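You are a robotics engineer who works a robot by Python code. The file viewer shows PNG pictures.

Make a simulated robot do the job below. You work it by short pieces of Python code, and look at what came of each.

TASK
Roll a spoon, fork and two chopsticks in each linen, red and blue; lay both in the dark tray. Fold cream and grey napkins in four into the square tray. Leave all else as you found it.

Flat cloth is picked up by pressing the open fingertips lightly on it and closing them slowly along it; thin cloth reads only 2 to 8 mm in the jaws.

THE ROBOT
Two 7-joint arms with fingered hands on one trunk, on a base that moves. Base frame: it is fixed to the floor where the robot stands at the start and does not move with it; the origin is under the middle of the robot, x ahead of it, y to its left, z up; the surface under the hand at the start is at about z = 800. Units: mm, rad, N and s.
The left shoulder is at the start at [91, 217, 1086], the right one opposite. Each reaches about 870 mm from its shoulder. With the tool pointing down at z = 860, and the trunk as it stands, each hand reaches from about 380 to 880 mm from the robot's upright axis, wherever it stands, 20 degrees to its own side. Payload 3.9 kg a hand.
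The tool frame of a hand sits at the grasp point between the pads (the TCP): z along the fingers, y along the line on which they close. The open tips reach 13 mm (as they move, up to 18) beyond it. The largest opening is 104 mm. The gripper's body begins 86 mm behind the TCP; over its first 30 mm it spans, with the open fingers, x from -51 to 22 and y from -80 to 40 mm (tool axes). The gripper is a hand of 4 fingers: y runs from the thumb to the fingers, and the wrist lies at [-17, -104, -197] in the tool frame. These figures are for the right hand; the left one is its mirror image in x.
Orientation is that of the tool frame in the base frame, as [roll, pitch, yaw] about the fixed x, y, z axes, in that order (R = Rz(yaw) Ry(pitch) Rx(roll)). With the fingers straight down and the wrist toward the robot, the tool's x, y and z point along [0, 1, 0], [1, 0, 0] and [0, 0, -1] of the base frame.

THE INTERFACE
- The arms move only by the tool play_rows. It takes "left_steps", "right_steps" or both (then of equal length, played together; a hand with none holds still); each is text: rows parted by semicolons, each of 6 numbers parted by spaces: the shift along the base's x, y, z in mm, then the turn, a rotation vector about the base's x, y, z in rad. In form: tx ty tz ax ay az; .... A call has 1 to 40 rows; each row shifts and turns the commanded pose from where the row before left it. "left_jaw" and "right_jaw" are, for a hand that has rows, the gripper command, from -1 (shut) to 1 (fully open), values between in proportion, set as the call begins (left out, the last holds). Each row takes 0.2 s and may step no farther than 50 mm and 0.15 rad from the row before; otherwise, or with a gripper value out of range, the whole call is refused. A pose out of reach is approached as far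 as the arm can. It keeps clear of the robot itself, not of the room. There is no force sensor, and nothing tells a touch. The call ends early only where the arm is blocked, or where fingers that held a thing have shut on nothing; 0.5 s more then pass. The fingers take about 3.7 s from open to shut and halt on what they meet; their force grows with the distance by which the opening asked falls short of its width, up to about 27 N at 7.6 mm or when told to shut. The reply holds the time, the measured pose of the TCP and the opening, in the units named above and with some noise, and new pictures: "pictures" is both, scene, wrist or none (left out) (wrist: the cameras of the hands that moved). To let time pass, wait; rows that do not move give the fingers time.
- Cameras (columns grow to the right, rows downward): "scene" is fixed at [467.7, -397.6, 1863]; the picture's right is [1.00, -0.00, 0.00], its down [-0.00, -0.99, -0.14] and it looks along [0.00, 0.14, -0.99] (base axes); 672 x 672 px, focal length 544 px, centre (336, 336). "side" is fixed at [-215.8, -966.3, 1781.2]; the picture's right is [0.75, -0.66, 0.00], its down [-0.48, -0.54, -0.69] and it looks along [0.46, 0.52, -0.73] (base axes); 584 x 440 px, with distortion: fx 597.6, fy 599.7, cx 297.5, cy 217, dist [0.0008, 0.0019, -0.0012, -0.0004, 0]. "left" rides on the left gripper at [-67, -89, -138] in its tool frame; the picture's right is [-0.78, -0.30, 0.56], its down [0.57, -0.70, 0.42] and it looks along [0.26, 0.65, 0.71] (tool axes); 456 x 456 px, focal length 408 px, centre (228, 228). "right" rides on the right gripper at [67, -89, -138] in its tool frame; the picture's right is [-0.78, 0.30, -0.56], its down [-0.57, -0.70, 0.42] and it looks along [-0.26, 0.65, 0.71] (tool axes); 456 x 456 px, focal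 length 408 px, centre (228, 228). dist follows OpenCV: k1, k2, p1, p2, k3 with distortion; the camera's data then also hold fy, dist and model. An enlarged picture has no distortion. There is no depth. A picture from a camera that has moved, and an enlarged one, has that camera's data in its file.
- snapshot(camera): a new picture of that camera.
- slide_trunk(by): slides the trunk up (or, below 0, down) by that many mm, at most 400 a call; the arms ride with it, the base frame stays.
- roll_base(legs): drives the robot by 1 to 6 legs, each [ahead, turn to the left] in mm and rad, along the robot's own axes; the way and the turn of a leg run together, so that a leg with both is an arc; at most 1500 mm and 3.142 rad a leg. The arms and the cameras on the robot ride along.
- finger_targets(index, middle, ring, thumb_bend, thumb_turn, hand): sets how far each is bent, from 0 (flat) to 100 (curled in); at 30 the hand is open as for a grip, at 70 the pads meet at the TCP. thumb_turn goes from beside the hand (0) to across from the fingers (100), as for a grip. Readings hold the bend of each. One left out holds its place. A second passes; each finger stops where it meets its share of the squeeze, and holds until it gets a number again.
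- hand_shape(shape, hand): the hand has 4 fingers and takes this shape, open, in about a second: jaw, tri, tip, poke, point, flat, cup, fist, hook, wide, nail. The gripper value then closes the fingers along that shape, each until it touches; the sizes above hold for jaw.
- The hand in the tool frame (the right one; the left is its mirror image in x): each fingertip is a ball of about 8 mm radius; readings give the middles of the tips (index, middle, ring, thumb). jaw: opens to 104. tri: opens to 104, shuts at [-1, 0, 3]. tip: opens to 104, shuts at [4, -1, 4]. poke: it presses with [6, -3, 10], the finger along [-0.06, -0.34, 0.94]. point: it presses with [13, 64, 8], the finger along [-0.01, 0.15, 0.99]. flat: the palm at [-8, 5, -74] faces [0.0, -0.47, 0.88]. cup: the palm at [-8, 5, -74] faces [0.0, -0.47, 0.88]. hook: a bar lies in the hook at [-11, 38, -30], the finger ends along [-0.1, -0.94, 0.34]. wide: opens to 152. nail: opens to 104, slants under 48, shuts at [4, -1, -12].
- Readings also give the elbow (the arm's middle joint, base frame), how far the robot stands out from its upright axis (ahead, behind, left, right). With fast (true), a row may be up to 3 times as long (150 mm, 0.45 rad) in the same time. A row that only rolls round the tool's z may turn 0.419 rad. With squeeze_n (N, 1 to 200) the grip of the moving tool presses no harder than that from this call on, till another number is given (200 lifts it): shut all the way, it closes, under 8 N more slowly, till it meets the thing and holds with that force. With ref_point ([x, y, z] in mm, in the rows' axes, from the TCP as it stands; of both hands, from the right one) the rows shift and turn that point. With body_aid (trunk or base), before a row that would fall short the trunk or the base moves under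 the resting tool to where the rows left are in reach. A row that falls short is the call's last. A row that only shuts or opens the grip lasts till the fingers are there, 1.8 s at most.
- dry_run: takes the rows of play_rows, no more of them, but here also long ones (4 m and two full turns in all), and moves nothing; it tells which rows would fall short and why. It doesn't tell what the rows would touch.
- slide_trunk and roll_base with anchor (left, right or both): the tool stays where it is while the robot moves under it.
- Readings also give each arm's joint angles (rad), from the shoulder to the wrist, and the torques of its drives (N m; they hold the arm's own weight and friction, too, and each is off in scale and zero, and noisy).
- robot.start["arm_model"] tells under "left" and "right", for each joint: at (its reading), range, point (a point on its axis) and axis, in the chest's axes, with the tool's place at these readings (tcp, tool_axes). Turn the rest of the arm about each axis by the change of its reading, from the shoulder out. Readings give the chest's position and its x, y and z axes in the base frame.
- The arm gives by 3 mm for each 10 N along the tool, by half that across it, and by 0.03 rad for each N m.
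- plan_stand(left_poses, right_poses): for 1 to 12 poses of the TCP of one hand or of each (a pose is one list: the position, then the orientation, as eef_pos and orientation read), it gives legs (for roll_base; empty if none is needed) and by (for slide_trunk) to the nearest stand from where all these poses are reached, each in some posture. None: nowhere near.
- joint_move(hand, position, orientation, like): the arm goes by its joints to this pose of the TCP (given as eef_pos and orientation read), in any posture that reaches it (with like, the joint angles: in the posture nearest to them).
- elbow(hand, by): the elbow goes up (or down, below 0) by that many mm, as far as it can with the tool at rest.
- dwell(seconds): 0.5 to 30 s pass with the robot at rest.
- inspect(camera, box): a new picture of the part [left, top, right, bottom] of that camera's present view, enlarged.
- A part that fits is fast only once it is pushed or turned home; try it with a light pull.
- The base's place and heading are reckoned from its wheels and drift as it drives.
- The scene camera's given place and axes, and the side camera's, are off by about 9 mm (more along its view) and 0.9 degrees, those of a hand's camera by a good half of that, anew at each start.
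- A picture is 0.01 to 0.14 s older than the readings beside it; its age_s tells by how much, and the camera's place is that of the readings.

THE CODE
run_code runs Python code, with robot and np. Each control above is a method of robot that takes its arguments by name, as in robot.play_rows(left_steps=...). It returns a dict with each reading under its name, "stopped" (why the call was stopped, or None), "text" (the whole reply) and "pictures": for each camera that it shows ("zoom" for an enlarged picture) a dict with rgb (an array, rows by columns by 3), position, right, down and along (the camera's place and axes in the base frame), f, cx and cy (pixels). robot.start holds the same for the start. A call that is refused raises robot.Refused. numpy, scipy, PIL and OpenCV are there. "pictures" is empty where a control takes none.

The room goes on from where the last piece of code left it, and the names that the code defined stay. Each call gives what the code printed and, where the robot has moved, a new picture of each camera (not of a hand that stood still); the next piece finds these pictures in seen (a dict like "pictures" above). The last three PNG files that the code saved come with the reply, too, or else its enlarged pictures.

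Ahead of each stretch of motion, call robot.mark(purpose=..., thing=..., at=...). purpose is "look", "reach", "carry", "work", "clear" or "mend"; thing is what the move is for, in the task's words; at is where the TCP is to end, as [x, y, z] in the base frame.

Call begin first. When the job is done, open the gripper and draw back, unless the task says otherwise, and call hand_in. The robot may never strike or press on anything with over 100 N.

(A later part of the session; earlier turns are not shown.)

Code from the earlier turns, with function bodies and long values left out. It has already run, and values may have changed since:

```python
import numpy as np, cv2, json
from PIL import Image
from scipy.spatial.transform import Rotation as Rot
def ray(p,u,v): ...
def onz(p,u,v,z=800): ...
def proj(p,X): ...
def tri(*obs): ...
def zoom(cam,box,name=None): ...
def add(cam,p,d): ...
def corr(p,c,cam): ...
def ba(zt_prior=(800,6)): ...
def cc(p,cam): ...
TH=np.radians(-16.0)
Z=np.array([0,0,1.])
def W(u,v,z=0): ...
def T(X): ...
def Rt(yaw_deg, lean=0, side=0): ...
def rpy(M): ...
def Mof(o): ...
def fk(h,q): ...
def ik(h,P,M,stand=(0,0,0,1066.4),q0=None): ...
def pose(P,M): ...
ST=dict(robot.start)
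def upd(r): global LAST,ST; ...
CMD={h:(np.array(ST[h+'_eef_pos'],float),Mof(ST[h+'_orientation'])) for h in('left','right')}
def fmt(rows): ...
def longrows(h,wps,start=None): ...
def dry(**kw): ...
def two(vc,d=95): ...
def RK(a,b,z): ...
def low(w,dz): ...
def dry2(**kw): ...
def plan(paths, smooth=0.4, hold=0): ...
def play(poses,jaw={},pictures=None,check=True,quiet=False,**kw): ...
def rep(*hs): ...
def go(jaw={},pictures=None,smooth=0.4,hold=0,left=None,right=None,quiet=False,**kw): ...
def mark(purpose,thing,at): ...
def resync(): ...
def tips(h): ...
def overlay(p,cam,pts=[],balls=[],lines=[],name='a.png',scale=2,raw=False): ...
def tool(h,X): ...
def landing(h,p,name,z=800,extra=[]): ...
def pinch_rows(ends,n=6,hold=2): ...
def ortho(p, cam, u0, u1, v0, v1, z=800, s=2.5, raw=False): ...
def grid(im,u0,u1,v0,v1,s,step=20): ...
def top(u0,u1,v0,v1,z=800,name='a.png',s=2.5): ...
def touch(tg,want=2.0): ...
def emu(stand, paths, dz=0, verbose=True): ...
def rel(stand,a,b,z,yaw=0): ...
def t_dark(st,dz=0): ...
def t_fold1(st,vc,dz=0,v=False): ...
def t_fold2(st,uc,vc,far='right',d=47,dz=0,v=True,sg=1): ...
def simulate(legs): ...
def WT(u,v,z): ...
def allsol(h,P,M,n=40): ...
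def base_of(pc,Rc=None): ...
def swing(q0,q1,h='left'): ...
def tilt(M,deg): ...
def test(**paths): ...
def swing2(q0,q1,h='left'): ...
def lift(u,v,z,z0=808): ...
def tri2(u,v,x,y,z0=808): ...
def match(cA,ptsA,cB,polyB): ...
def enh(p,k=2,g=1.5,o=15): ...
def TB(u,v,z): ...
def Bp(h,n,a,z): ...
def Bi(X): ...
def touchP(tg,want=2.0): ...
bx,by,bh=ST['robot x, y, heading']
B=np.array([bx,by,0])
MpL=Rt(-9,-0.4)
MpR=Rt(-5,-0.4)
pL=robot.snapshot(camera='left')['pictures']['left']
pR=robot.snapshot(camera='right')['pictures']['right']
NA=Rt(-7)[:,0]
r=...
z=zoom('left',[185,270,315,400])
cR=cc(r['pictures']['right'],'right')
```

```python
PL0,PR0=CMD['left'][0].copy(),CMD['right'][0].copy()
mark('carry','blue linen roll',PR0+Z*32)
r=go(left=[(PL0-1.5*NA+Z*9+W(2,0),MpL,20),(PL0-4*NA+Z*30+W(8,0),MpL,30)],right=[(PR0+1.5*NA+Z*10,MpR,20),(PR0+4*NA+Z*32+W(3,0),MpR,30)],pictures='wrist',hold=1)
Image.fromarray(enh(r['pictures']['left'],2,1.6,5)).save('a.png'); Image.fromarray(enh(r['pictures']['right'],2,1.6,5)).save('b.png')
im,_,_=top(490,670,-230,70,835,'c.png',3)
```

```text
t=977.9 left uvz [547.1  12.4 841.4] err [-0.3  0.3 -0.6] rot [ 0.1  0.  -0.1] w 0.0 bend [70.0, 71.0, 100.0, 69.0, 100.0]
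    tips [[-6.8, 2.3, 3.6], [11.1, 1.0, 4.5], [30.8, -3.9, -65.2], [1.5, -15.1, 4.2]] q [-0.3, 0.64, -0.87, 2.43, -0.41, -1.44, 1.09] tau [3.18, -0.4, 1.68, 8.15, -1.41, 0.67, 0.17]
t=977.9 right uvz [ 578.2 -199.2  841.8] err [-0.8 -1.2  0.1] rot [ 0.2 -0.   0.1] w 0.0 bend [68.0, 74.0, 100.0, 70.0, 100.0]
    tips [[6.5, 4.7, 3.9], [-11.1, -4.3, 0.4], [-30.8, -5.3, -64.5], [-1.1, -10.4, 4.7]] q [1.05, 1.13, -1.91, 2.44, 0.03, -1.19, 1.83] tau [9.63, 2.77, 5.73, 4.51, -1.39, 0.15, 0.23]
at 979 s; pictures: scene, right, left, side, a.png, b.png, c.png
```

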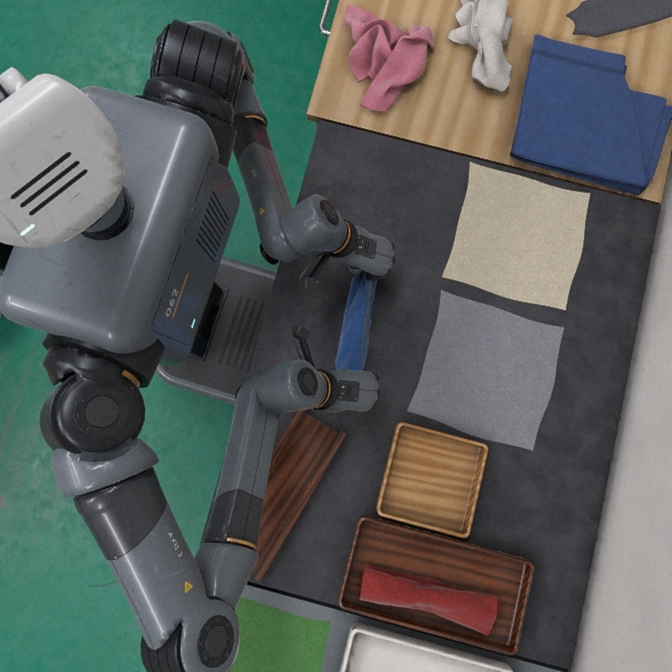

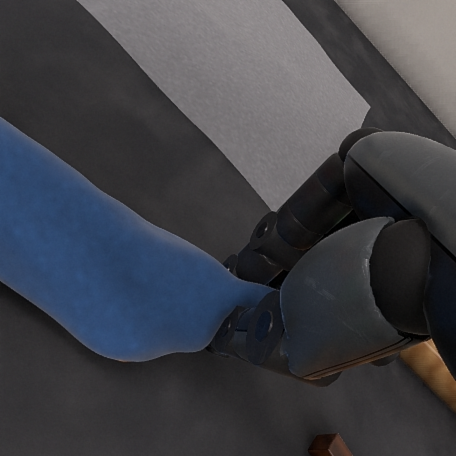

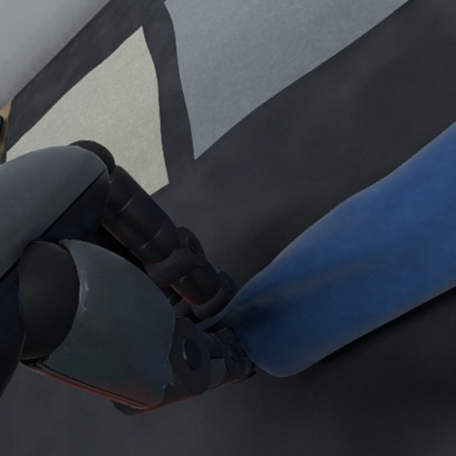

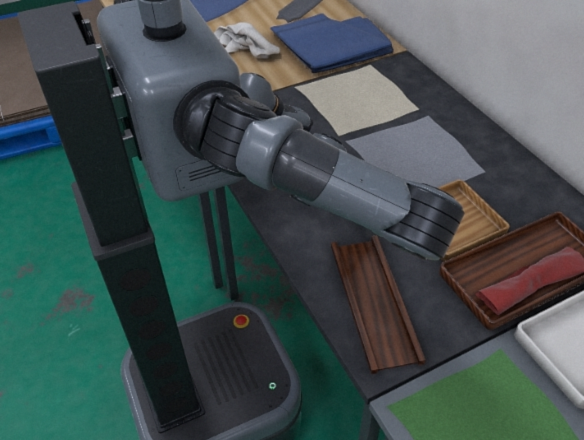

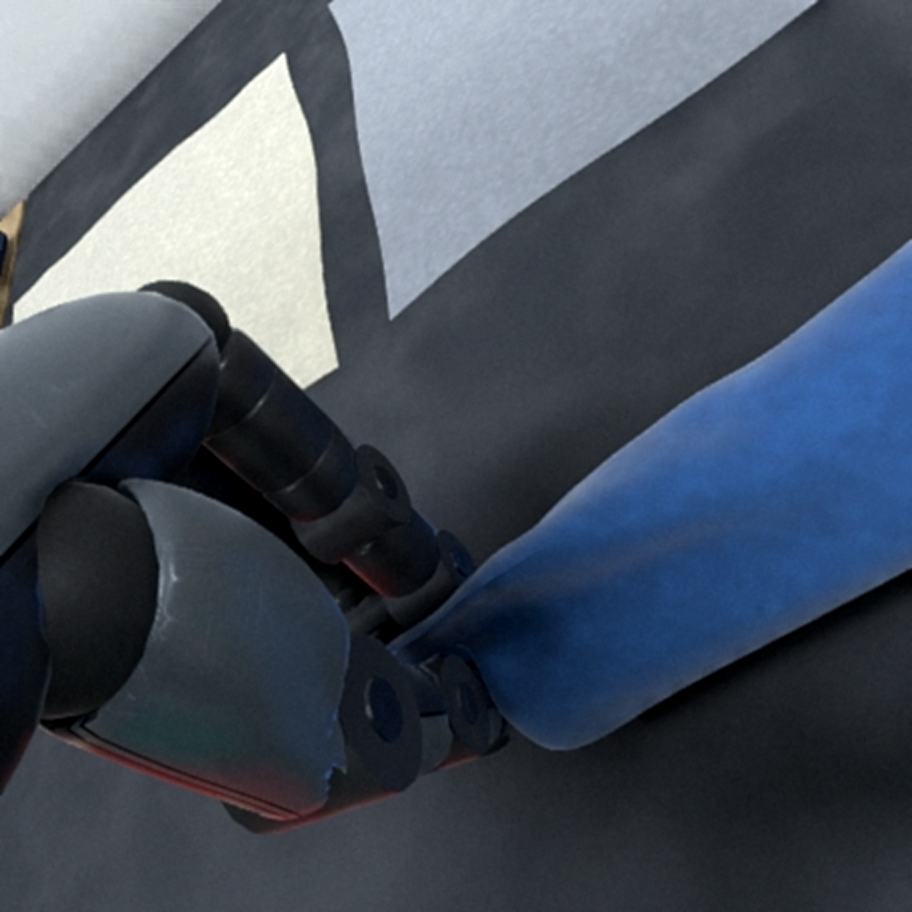

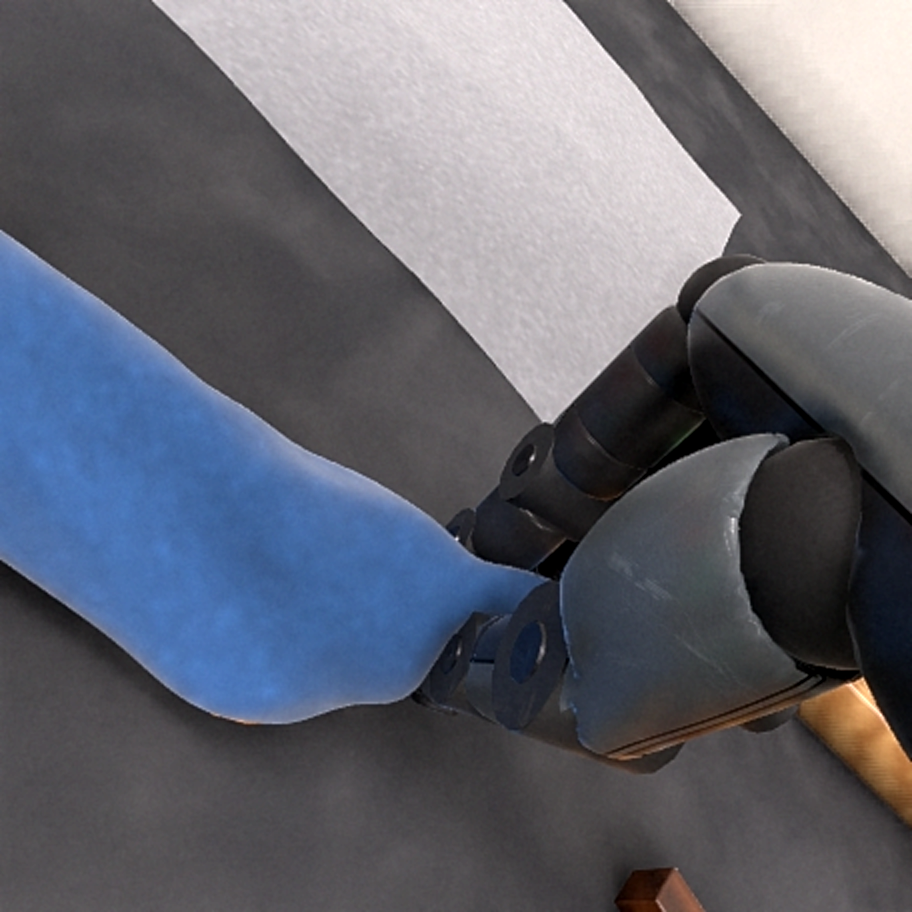

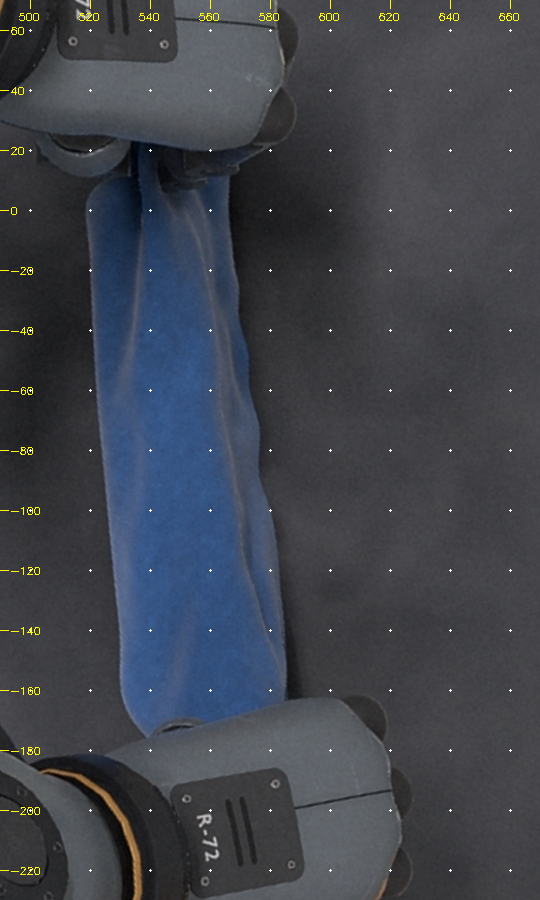

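```python
PLh,MLh=CMD['left']; PRh,MRh=CMD['right']; PLh=PLh.copy(); PRh=PRh.copy()
Ch=(PLh+PRh)/2; dh=PLh-PRh; a_h=np.degrees(np.arctan2(dh[1],dh[0])-TH); print(T(Ch),a_h,np.linalg.norm(dh))
def pair(C,a,lean=0):
    # a: heading (table frame, deg) of the line right pinch -> left pinch
    Rz=Rot.from_rotvec([0,0,np.radians(a-a_h)]).as_matrix(); ax=Rz@dh/np.linalg.norm(dh)
    Rl=Rot.from_rotvec(-ax*np.radians(lean)).as_matrix()@Rz
    return {'left':(C+Rl@(PLh-Ch),Rl@MLh),'right':(C+Rl@(PRh-Ch),Rl@MRh)}
def pairpath(wps,n=4):
    out={'left':[],'right':[]}; prev=PSTATE
    for C,a,l,sp in wps:
        m=max(1,int(abs(a-prev[1])/6))
        for k in range(1,m+1):
            s=k/m; q=pair(prev[0]+(C-prev[0])*s,prev[1]+(a-prev[1])*s,prev[2]+(l-prev[2])*s)
            for h in out: out[h].append((*q[h],sp))
        prev=(C,a,l)
    return out
PSTATE=(Ch,a_h,0)
print(T(pair(Ch,a_h,10)['left'][1][:,2]))
up=[(W(585,-93,868),a_h-2,0,70),(W(655,-90,900),a_h-14,0,120)]
test(**pairpath(up))
for th in (-40,-45,-50):
    Rz=Rot.from_rotvec([0,0,np.radians(th)]).as_matrix(); st=(*[round(float(x),1) for x in T(B)[:2]],round(float(np.degrees(bh-TH)+th),1))
    C1=B+Rz@(up[-1][0]-B); a1=up[-1][1]+th; print(th,T(C1).round(),a1)
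    for lean in (0,12):
        seq=[(C1+(W(812,-420,885)-C1)*s,a1+(1.1-a1)*s,lean*s) for s in (0,.25,.5,.75,1)]+[(W(812,-455,850),1.1,lean),(W(812,-480,825),1.1,lean),(W(812,-460,880),1.1,lean)]
        emu(st,{h:[pair(*x)[h] for x in seq] for h in('left','right')})
```

```text
[563.2 -93.  841.9] 98.57869483038037 212.5194790919754
[ 0.2  0.  -1. ]
9 every row is in reach
-40 [ 561. -384.  900.] 44.57869483038037
(204.7, -107.6, -41.4) 0 left hand would fall short: row 6, 7, 8 (row 6: the arm is stretched; short by 14.0 mm and 0.0 rad; the last pose is in reach with the trunk moved by -50.0 mm; with body_aid the robot looks for a place from which the rows are in reach)
(204.7, -107.6, -41.4) 0 left hand would fall short: row 7, 8 (row 7: the arm is stretched; short by 28.0 mm and 0.0 rad; another posture of the arm reaches the last pose; with body_aid the robot looks for a place from which the rows are in reach)
-45 [ 536. -414.  900.] 39.57869483038037
(204.7, -107.6, -46.4) 0 left hand would fall short: row 7 (row 7: the arm is stretched; short by 21.0 mm and 0.0 rad; another posture of the arm reaches the last pose; with body_aid the robot looks for a place from which the rows are in reach)
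(204.7, -107.6, -46.4) 0 every row is in reach
-50 [ 508. -441.  900.] 34.57869483038037
(204.7, -107.6, -51.4) 0 every row is in reach
(204.7, -107.6, -51.4) 0 right hand would fall short: row 5, 6, 7, 8 (row 5: the arm would meet the robot's body; short by 5.0 mm and 0.017 rad; another posture of the arm reaches the last pose; with body_aid the robot looks for a place from which the rows are in reach)
at 984 s; pictures: scene, side
```

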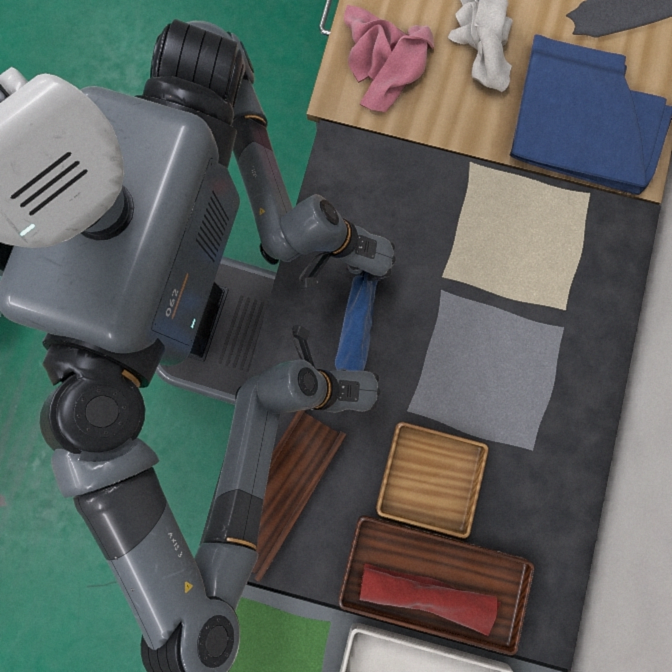

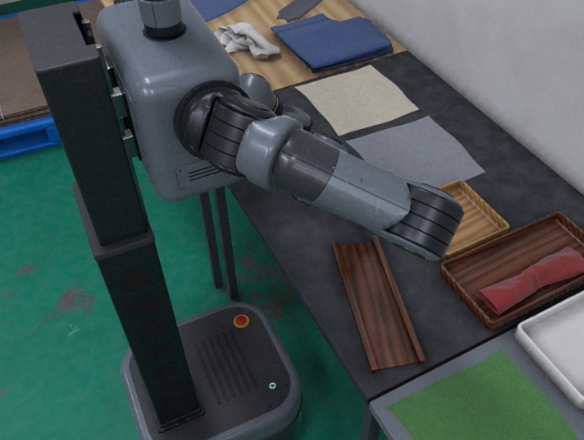

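```python
for ah in (40,70,100):
  for th in (-40,-44,-48):
    x,y,h=simulate([[ah,np.radians(th)]])[-1]; B2=np.array([x,y,0])
    Rz=Rot.from_rotvec([0,0,np.radians(th)]).as_matrix(); st=(*[round(float(x),1) for x in T(B2)[:2]],round(float(np.degrees(h-TH)),1))
    C1=B2+Rz@(up[-1][0]-B); a1=up[-1][1]+th; res=[]
    for lean,du,dv in ((0,10,-12),(12,10,-12),(0,-10,-12),(12,-10,-12)):
        seq=[(C1+(W(812+du,-420,885)-C1)*s,a1+(1.1-a1)*s,lean*s) for s in (0,.25,.5,.75,1)]+[(W(812+du,-455+dv,850),1.1,lean),(W(812+du,-480+dv,825),1.1,lean),(W(812+du,-460,880),1.1,lean)]
        res.append(emu(st,{h:[pair(*x)[h] for x in seq] for h in('left','right')},verbose=False))
    print(ah,th,st,T(C1).round(),res)
```

```text
40 -40 (241.2, -121.9, -41.4) [ 597. -398.  900.] [False, True, True, True]
40 -44 (240.5, -123.1, -45.4) [ 577. -423.  900.] [True, True, True, True]
40 -48 (239.8, -124.2, -49.4) [ 554. -447.  900.] [True, True, True, True]
70 -40 (268.5, -132.6, -41.4) [ 625. -409.  900.] [True, True, True, True]
70 -44 (267.3, -134.7, -45.4) [ 603. -435.  900.] [True, True, True, True]
70 -48 (266.1, -136.7, -49.4) [ 580. -460.  900.] [True, True, True, True]
100 -40 (295.9, -143.3, -41.4) [ 652. -419.  900.] [True, True, True, True]
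100 -44 (294.2, -146.3, -45.4) [ 630. -447.  900.] [True, True, True, True]
100 -48 (292.4, -149.2, -49.4) [ 607. -472.  900.] [True, True, True, True]
at 991 s; pictures: scene, side
```

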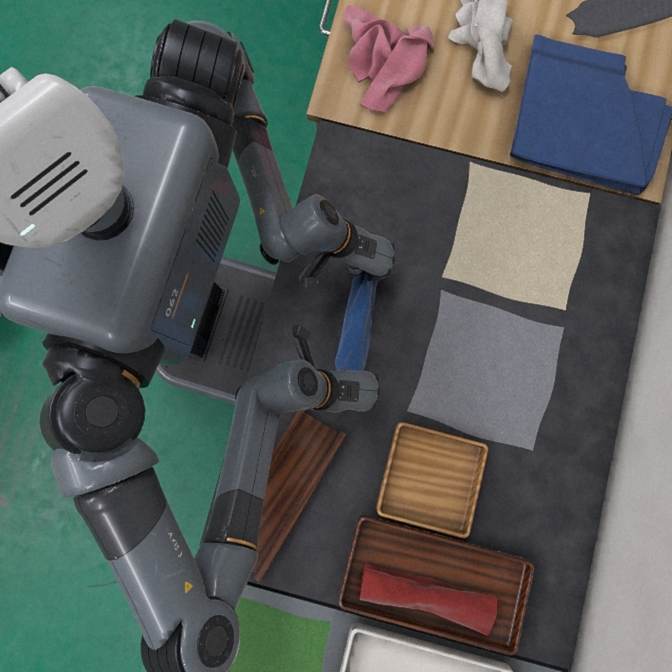

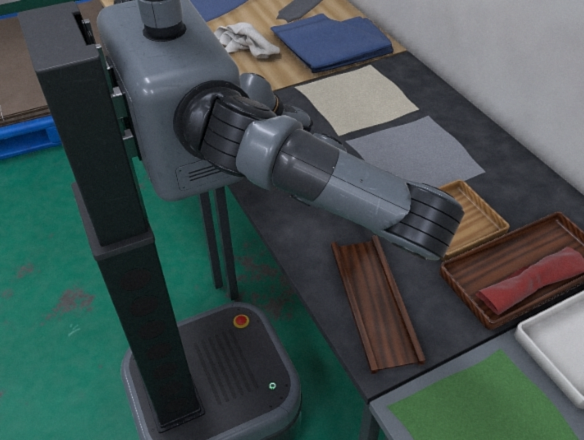

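```python
mark('carry','blue linen roll',pair(*up[-1][:3])['right'][0])
r=go(**pairpath(up),pictures='wrist',smooth=0.6); PSTATE=up[-1][:3]
Image.fromarray(enh(r['pictures']['left'],2,1.6,5)).save('a.png'); Image.fromarray(enh(r['pictures']['right'],2,1.6,5)).save('b.png')
im,_,_=top(570,740,-230,60,890,'c.png',3)
```

```text
t=993.8 left uvz [665.6  16.1 899.9] err [ 0.6  0.3 -0.2] rot [-0.1  0.1 -0.2] w 0.0 bend [70.0, 71.0, 100.0, 70.0, 100.0]
    tips [[-6.2, 2.9, 3.8], [11.0, 1.6, 4.4], [30.8, -3.9, -65.2], [1.4, -14.7, 4.0]] q [0.06, 0.62, -0.61, 2.34, 0.12, -1.48, 0.76] tau [8.34, 0.7, 4.68, 7.15, -1.35, 0.61, 0.12]
t=993.8 right uvz [ 644.8 -195.9  900. ] err [-0.2 -0.1  0.1] rot [-0.2 -0.   0.2] w 0.0 bend [68.0, 73.0, 100.0, 70.0, 100.0]
    tips [[6.6, 4.5, 4.8], [-11.1, -4.3, 0.4], [-30.8, -5.3, -64.5], [-1.1, -10.4, 4.7]] q [1.2, 1.09, -1.73, 2.41, 0.4, -1.34, 1.9] tau [12.38, 4.14, 7.26, 2.53, -1.49, -0.11, 0.11]
at 995 s; pictures: scene, right, left, side, a.png, b.png, c.png
```

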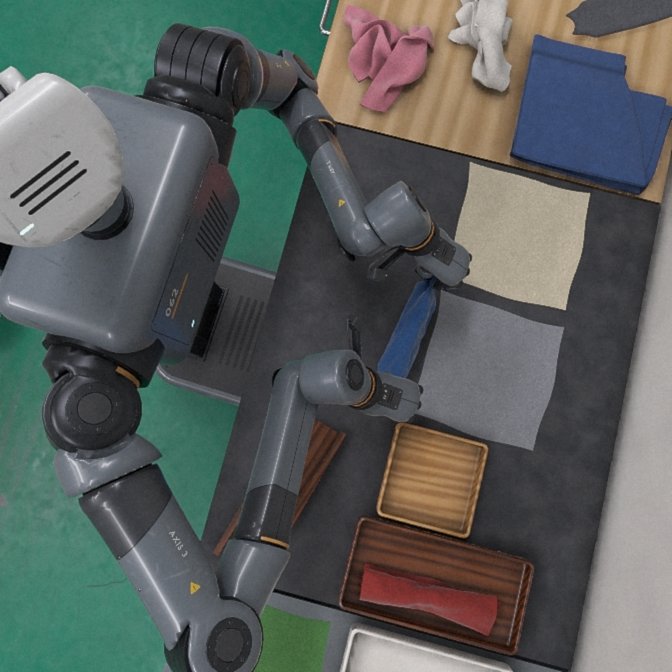

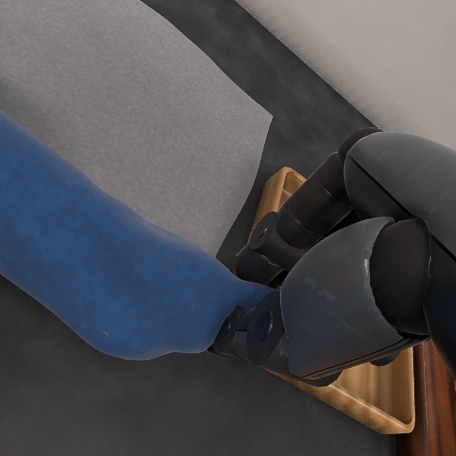

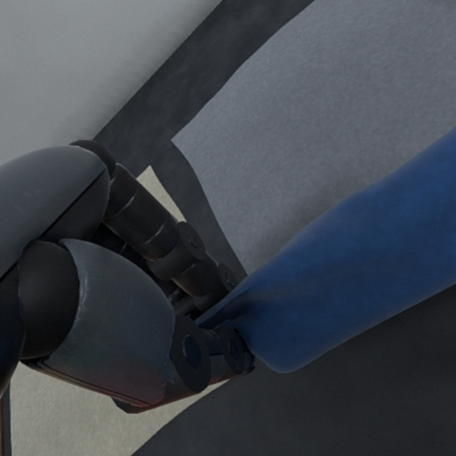

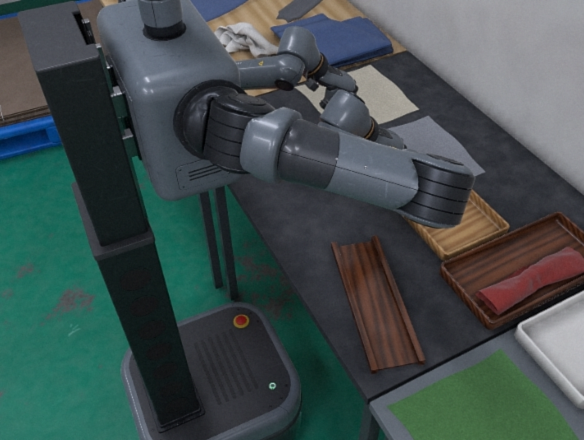

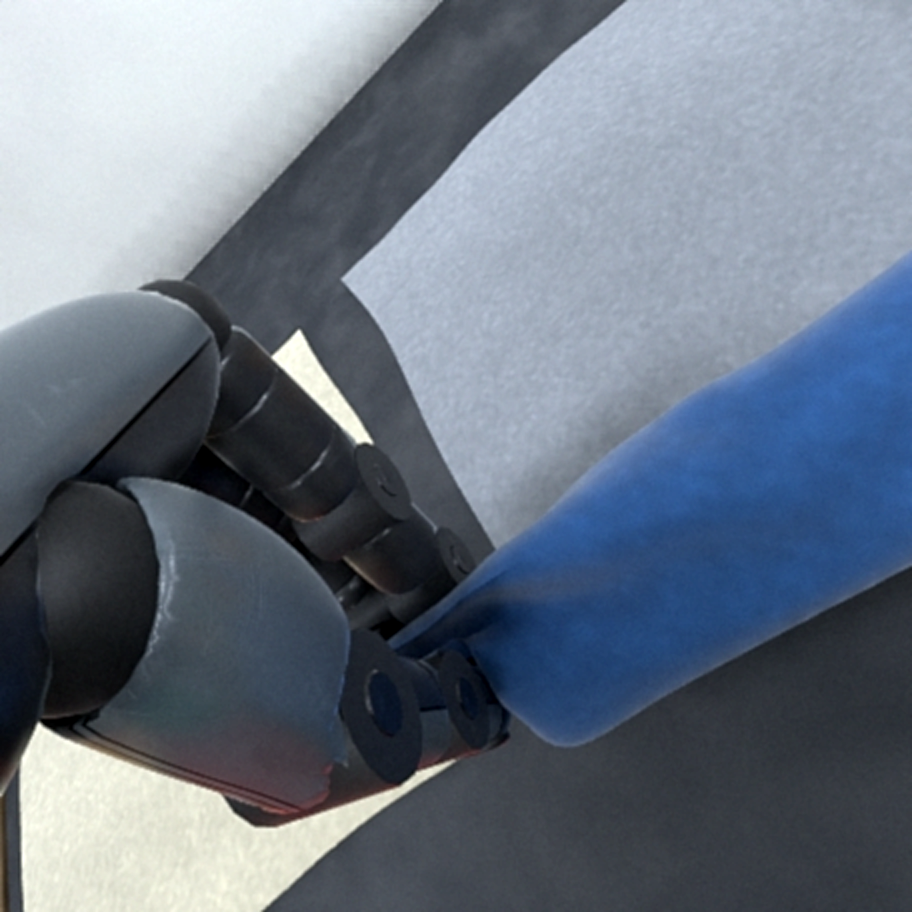

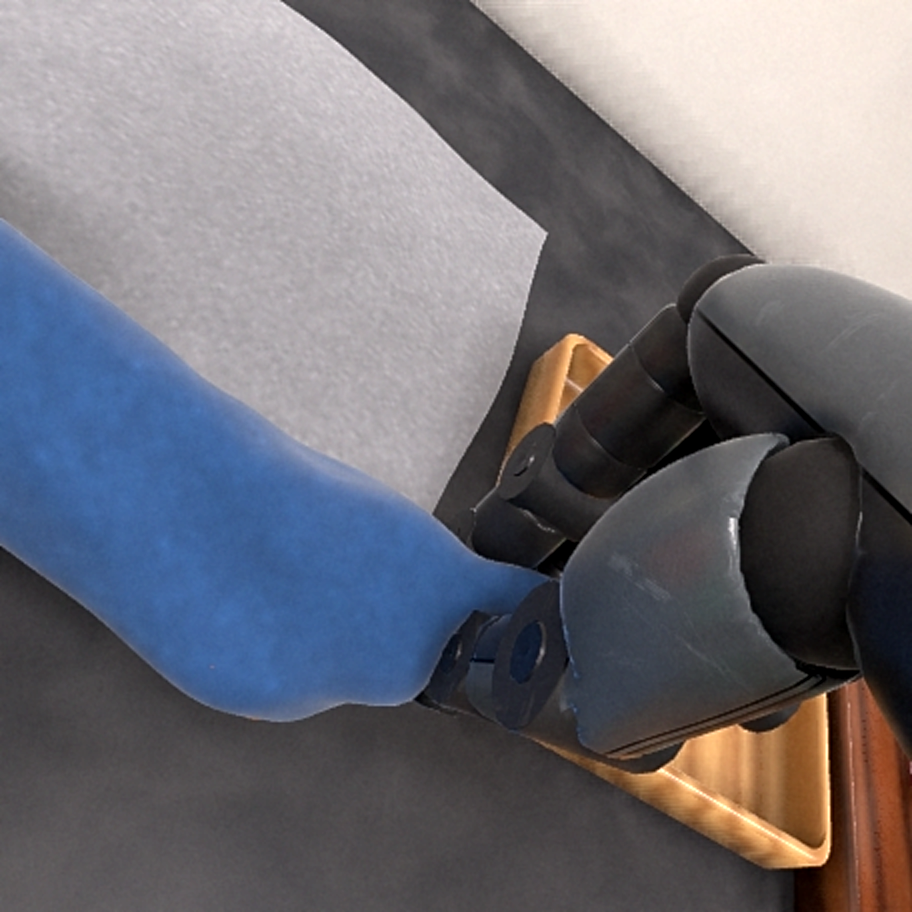

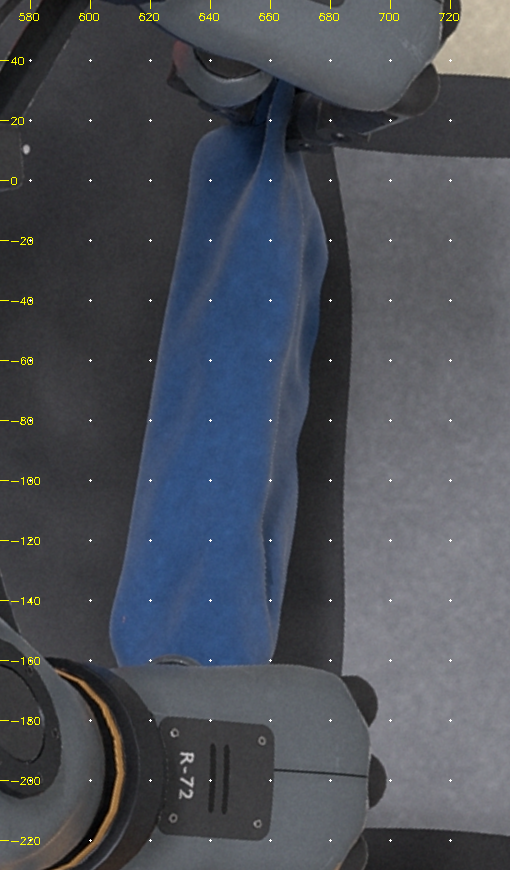

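```python
B0=np.array(ST['robot x, y, heading']); old={h:CMD[h] for h in CMD}
x,y,hh=simulate([[60,np.radians(-43)]])[-1]; Rz=Rot.from_rotvec([0,0,hh-B0[2]]).as_matrix()
mark('carry','blue linen roll',np.array([x,y,0])+Rz@(CMD['right'][0]-[B0[0],B0[1],0]))
r=upd(robot.roll_base(legs=[[60,float(np.radians(-43))]])); print(r['stopped'],ST['robot x, y, heading']); resync(); rep('left','right')
print(np.linalg.norm(CMD['left'][0]-CMD['right'][0]))
pL=robot.snapshot(camera='left')['pictures']['left']; Image.fromarray(enh(pL,2,1.4,5)).save('a.png')
pR=robot.snapshot(camera='right')['pictures']['right']; Image.fromarray(enh(pR,2,1.4,5)).save('b.png')
pS=zoom('side',[330,170,520,340]); Image.fromarray(enh(pS,2,1.2,5)).save('c.png')
```

```text
None [214.7, -197.2, -1.042]
t=997.9 left uvz [ 684.5 -352.4  899.9] err [0. 0. 0.] rot [0. 0. 0.] w 0.0 bend [70.0, 71.0, 100.0, 70.0, 100.0]
    tips [[-6.2, 2.9, 3.8], [11.0, 1.6, 4.4], [30.8, -3.9, -65.2], [1.4, -14.7, 4.0]] q [0.06, 0.62, -0.61, 2.34, 0.12, -1.48, 0.76] tau [8.35, 1.55, 5.03, 7.4, -1.21, 0.67, 0.08]
t=997.9 right uvz [ 525.7 -494.1  899.9] err [0. 0. 0.] rot [0. 0. 0.] w 0.0 bend [68.0, 73.0, 100.0, 70.0, 100.0]
    tips [[6.6, 4.5, 4.8], [-11.1, -4.3, 0.4], [-30.8, -5.3, -64.5], [-0.9, -9.3, 3.8]] q [1.2, 1.09, -1.73, 2.41, 0.4, -1.34, 1.91] tau [12.23, 2.66, 7.23, 2.65, -1.39, -0.23, 0.15]
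212.94010895085026
at 999 s; pictures: scene, right, left, side, a.png, b.png, c.png
```

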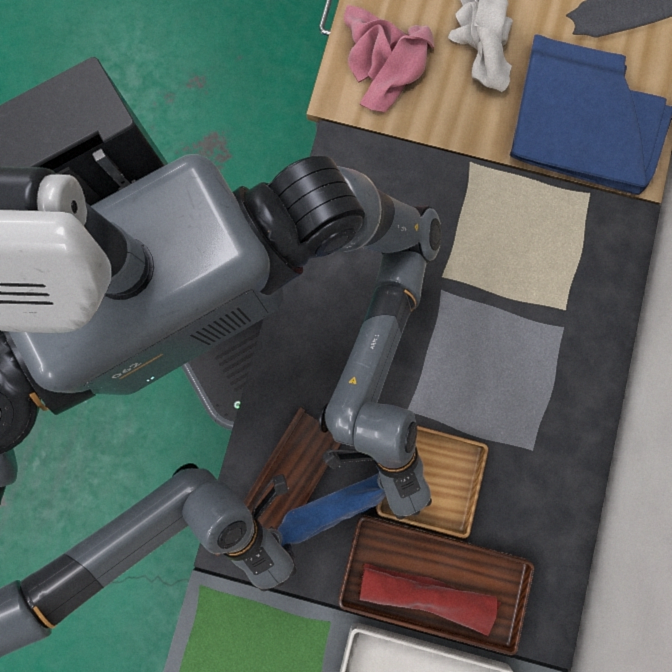

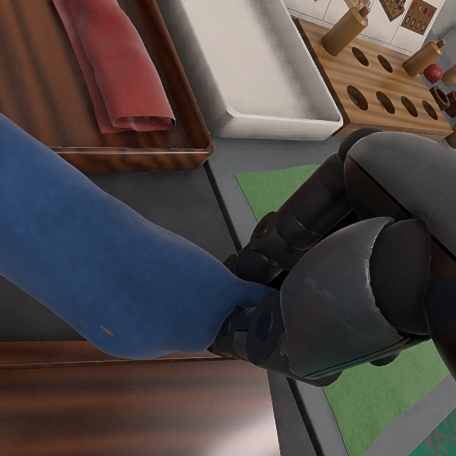

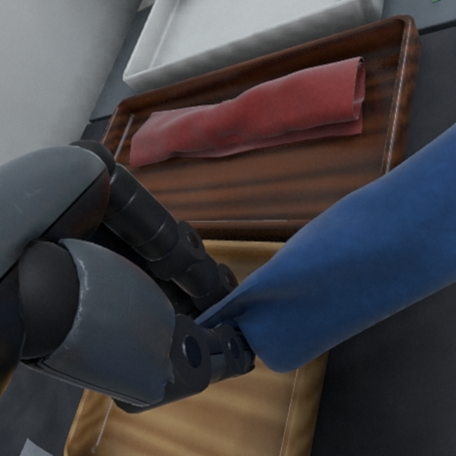

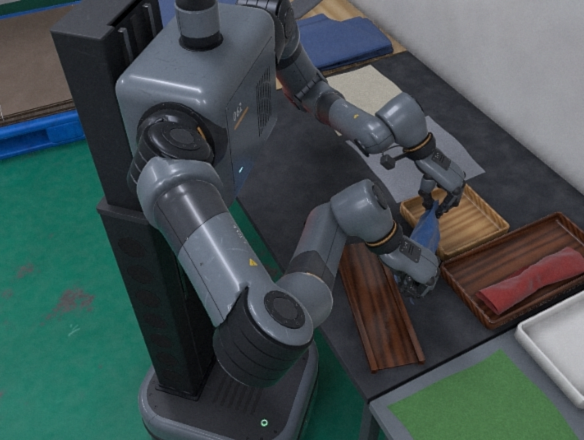

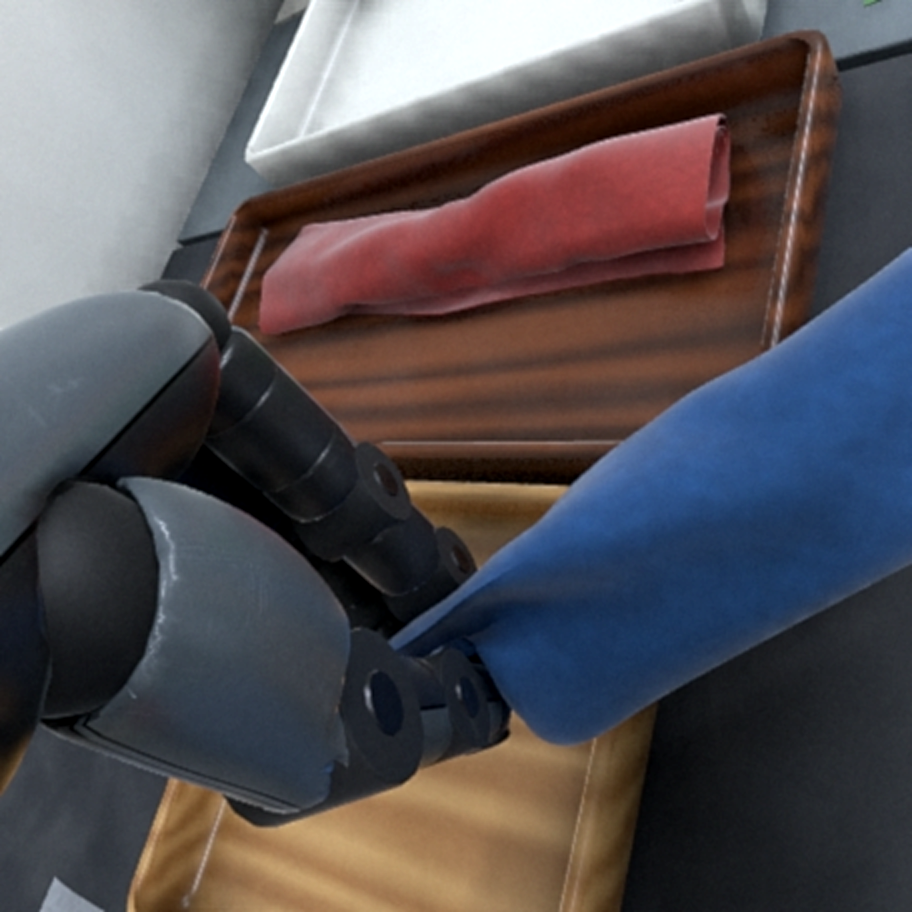

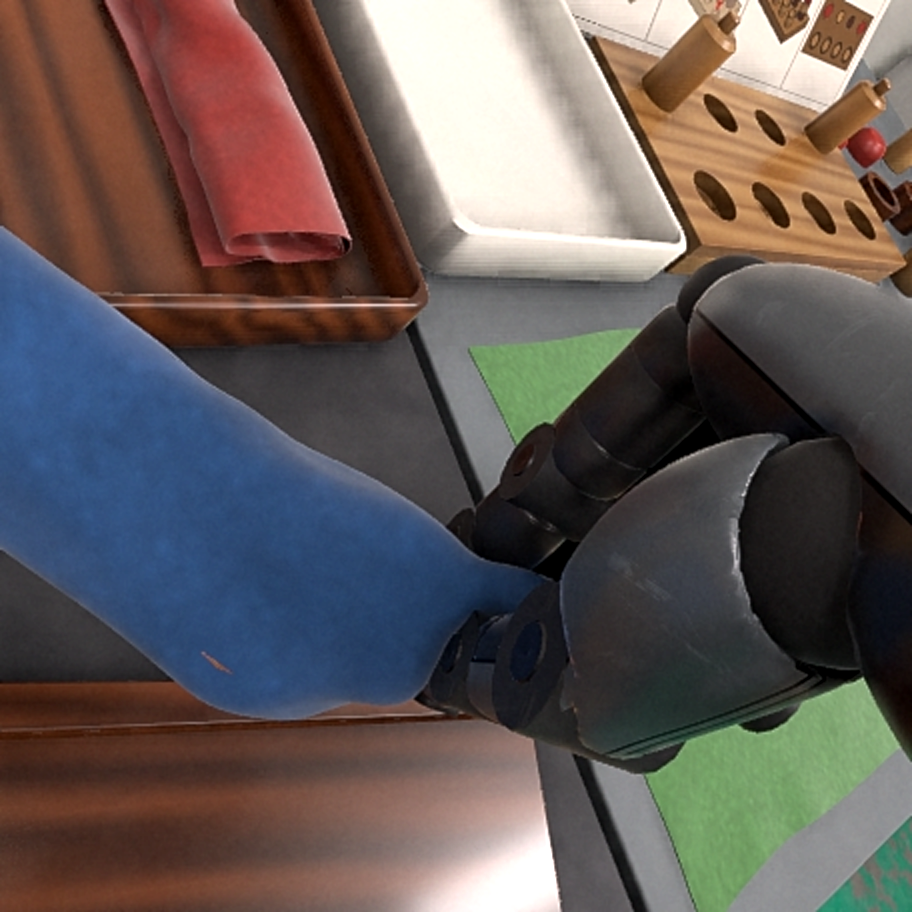

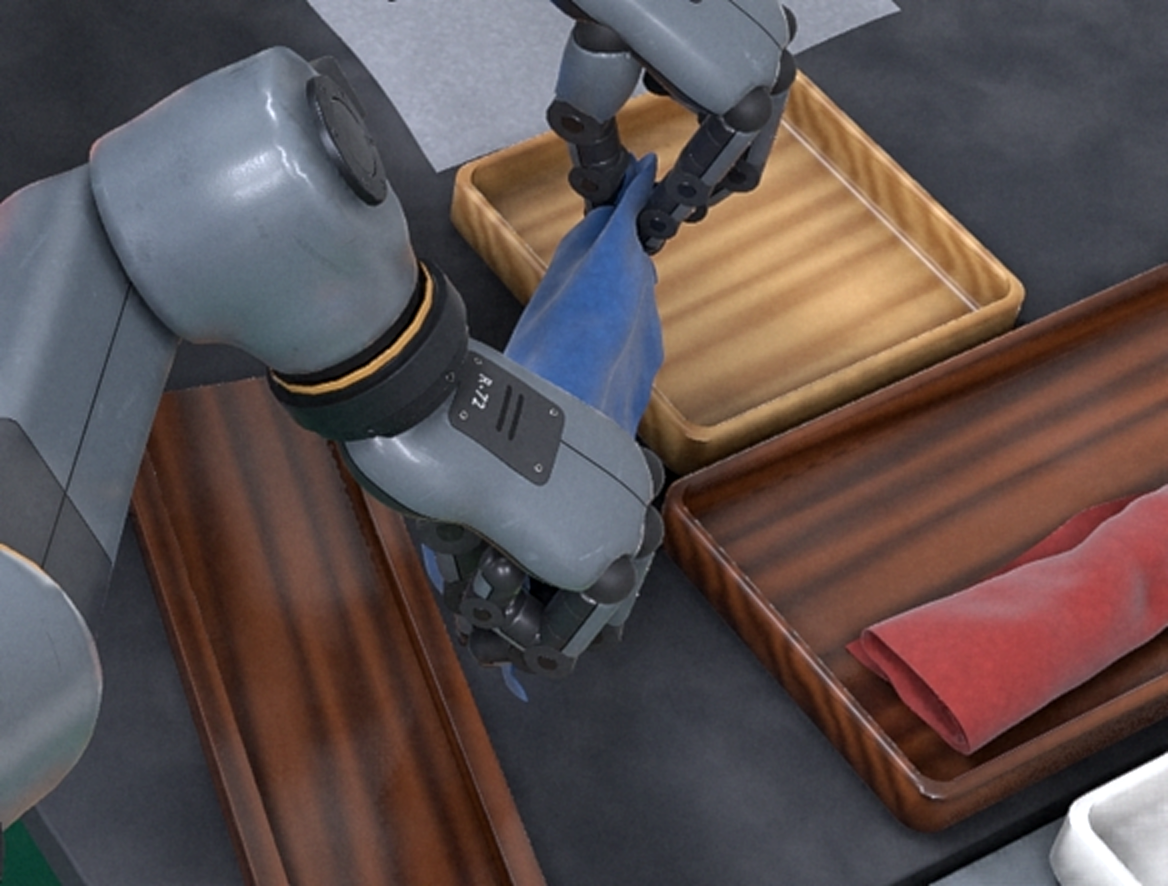

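```python
cL=cc(pL,'left'); cR=cc(pR,'right')
X,res=tri((cL,723/2,268/2),(cR,202/2,266/2)); print('told corner',T(X),res, T(onz(cL,723/2,268/2,809)),T(onz(cR,202/2,266/2,809)))
im,_,_=top(640,990,-590,-400,809,'a.png',3)
Cn=(CMD['left'][0]+CMD['right'][0])/2; d=CMD['left'][0]-CMD['right'][0]; an=np.degrees(np.arctan2(d[1],d[0])-TH); print(T(Cn),an)
q=pair(Cn,an)
for h in q: print(h,q[h][0]-CMD[h][0],np.degrees(Rot.from_matrix(q[h][1]@CMD[h][1].T).as_rotvec()))
```

```text
told corner [ 684.1 -513.5  801.5] [0.2, 0.2] [ 680.5 -507.6  809. ] [ 678.9 -509.6  809. ]
[ 605.1 -423.3  899.9] 41.746767600321526
left [-0.2 -0.1  0.1] [-0.  -0.1 -0.1]
right [ 0.2  0.1 -0.1] [-0.2  0.1 -0. ]
at 999 s; pictures: a.png
```

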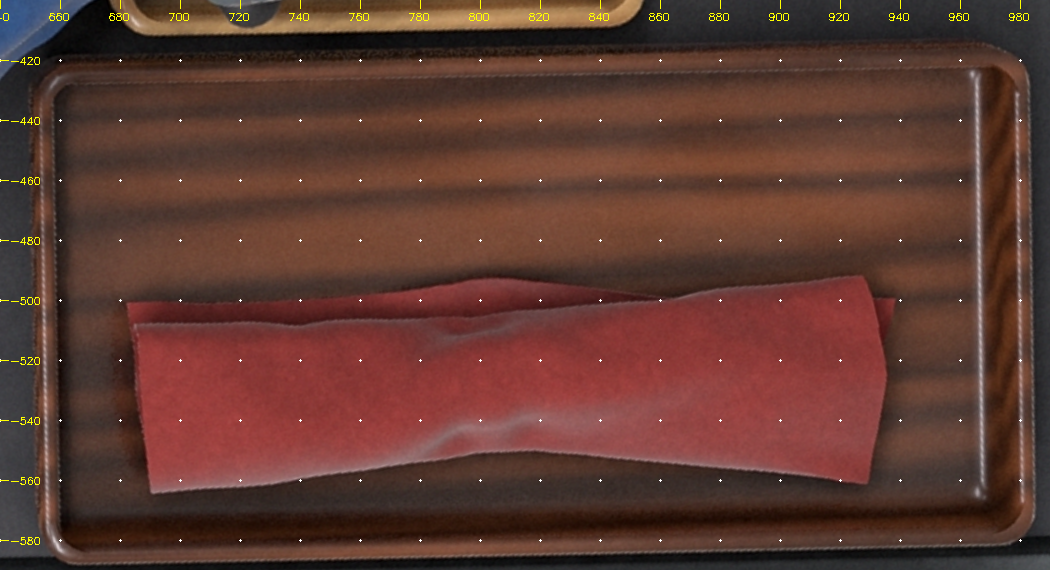

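```python
PSTATE=(Cn,an,0)
wp=[(W(720,-418,897),18,2,130),(W(810,-422,880),1.5,6,110)]
pp=pairpath(wp)
mark('carry','blue linen roll',pair(W(811,-482,826),1.5,6)['right'][0])
r=go(**pp,pictures='wrist',smooth=0.6); PSTATE=wp[-1][:3]
pL=r['pictures']['left']; pR=r['pictures']['right']
Image.fromarray(np.hstack([enh(pL,2,1.4,5),enh(pR,2,1.4,5)])).save('a.png')
pS=zoom('side',[420,180,584,330]); Image.fromarray(enh(pS,2,1.2,5)).save('b.png')
im,_,_=top(640,990,-590,-350,870,'c.png',3)
```

```text
t=1001.8 left uvz [ 916.7 -419.   879.6] err [ 0.5  0.3 -0.5] rot [-0.3 -0.2  0.2] w 0.0 bend [70.0, 71.0, 100.0, 70.0, 100.0]
    tips [[-6.2, 2.9, 3.8], [11.0, 1.6, 4.4], [30.8, -3.9, -65.2], [0.3, -14.0, 4.1]] q [0.57, 0.74, -0.39, 1.42, 1.22, -1.05, -0.52] tau [16.88, 7.61, 7.98, 5.78, -0.61, 0.69, 0.08]
t=1001.8 right uvz [ 704.2 -424.4  879.8] err [ 0.4  0.3 -0.1] rot [0.2 0.3 0.1] w 0.0 bend [68.0, 73.0, 100.0, 70.0, 100.0]
    tips [[6.6, 4.5, 4.8], [-11.1, -4.3, 0.4], [-30.8, -5.3, -64.5], [-0.9, -9.3, 3.8]] q [1.28, 0.14, -1.55, 1.48, 0.75, -1.85, 2.35] tau [15.65, 1.99, 7.67, 1.52, -1.48, -0.59, 0.1]
at 1003 s; pictures: scene, right, left, side, a.png, b.png, c.png
```

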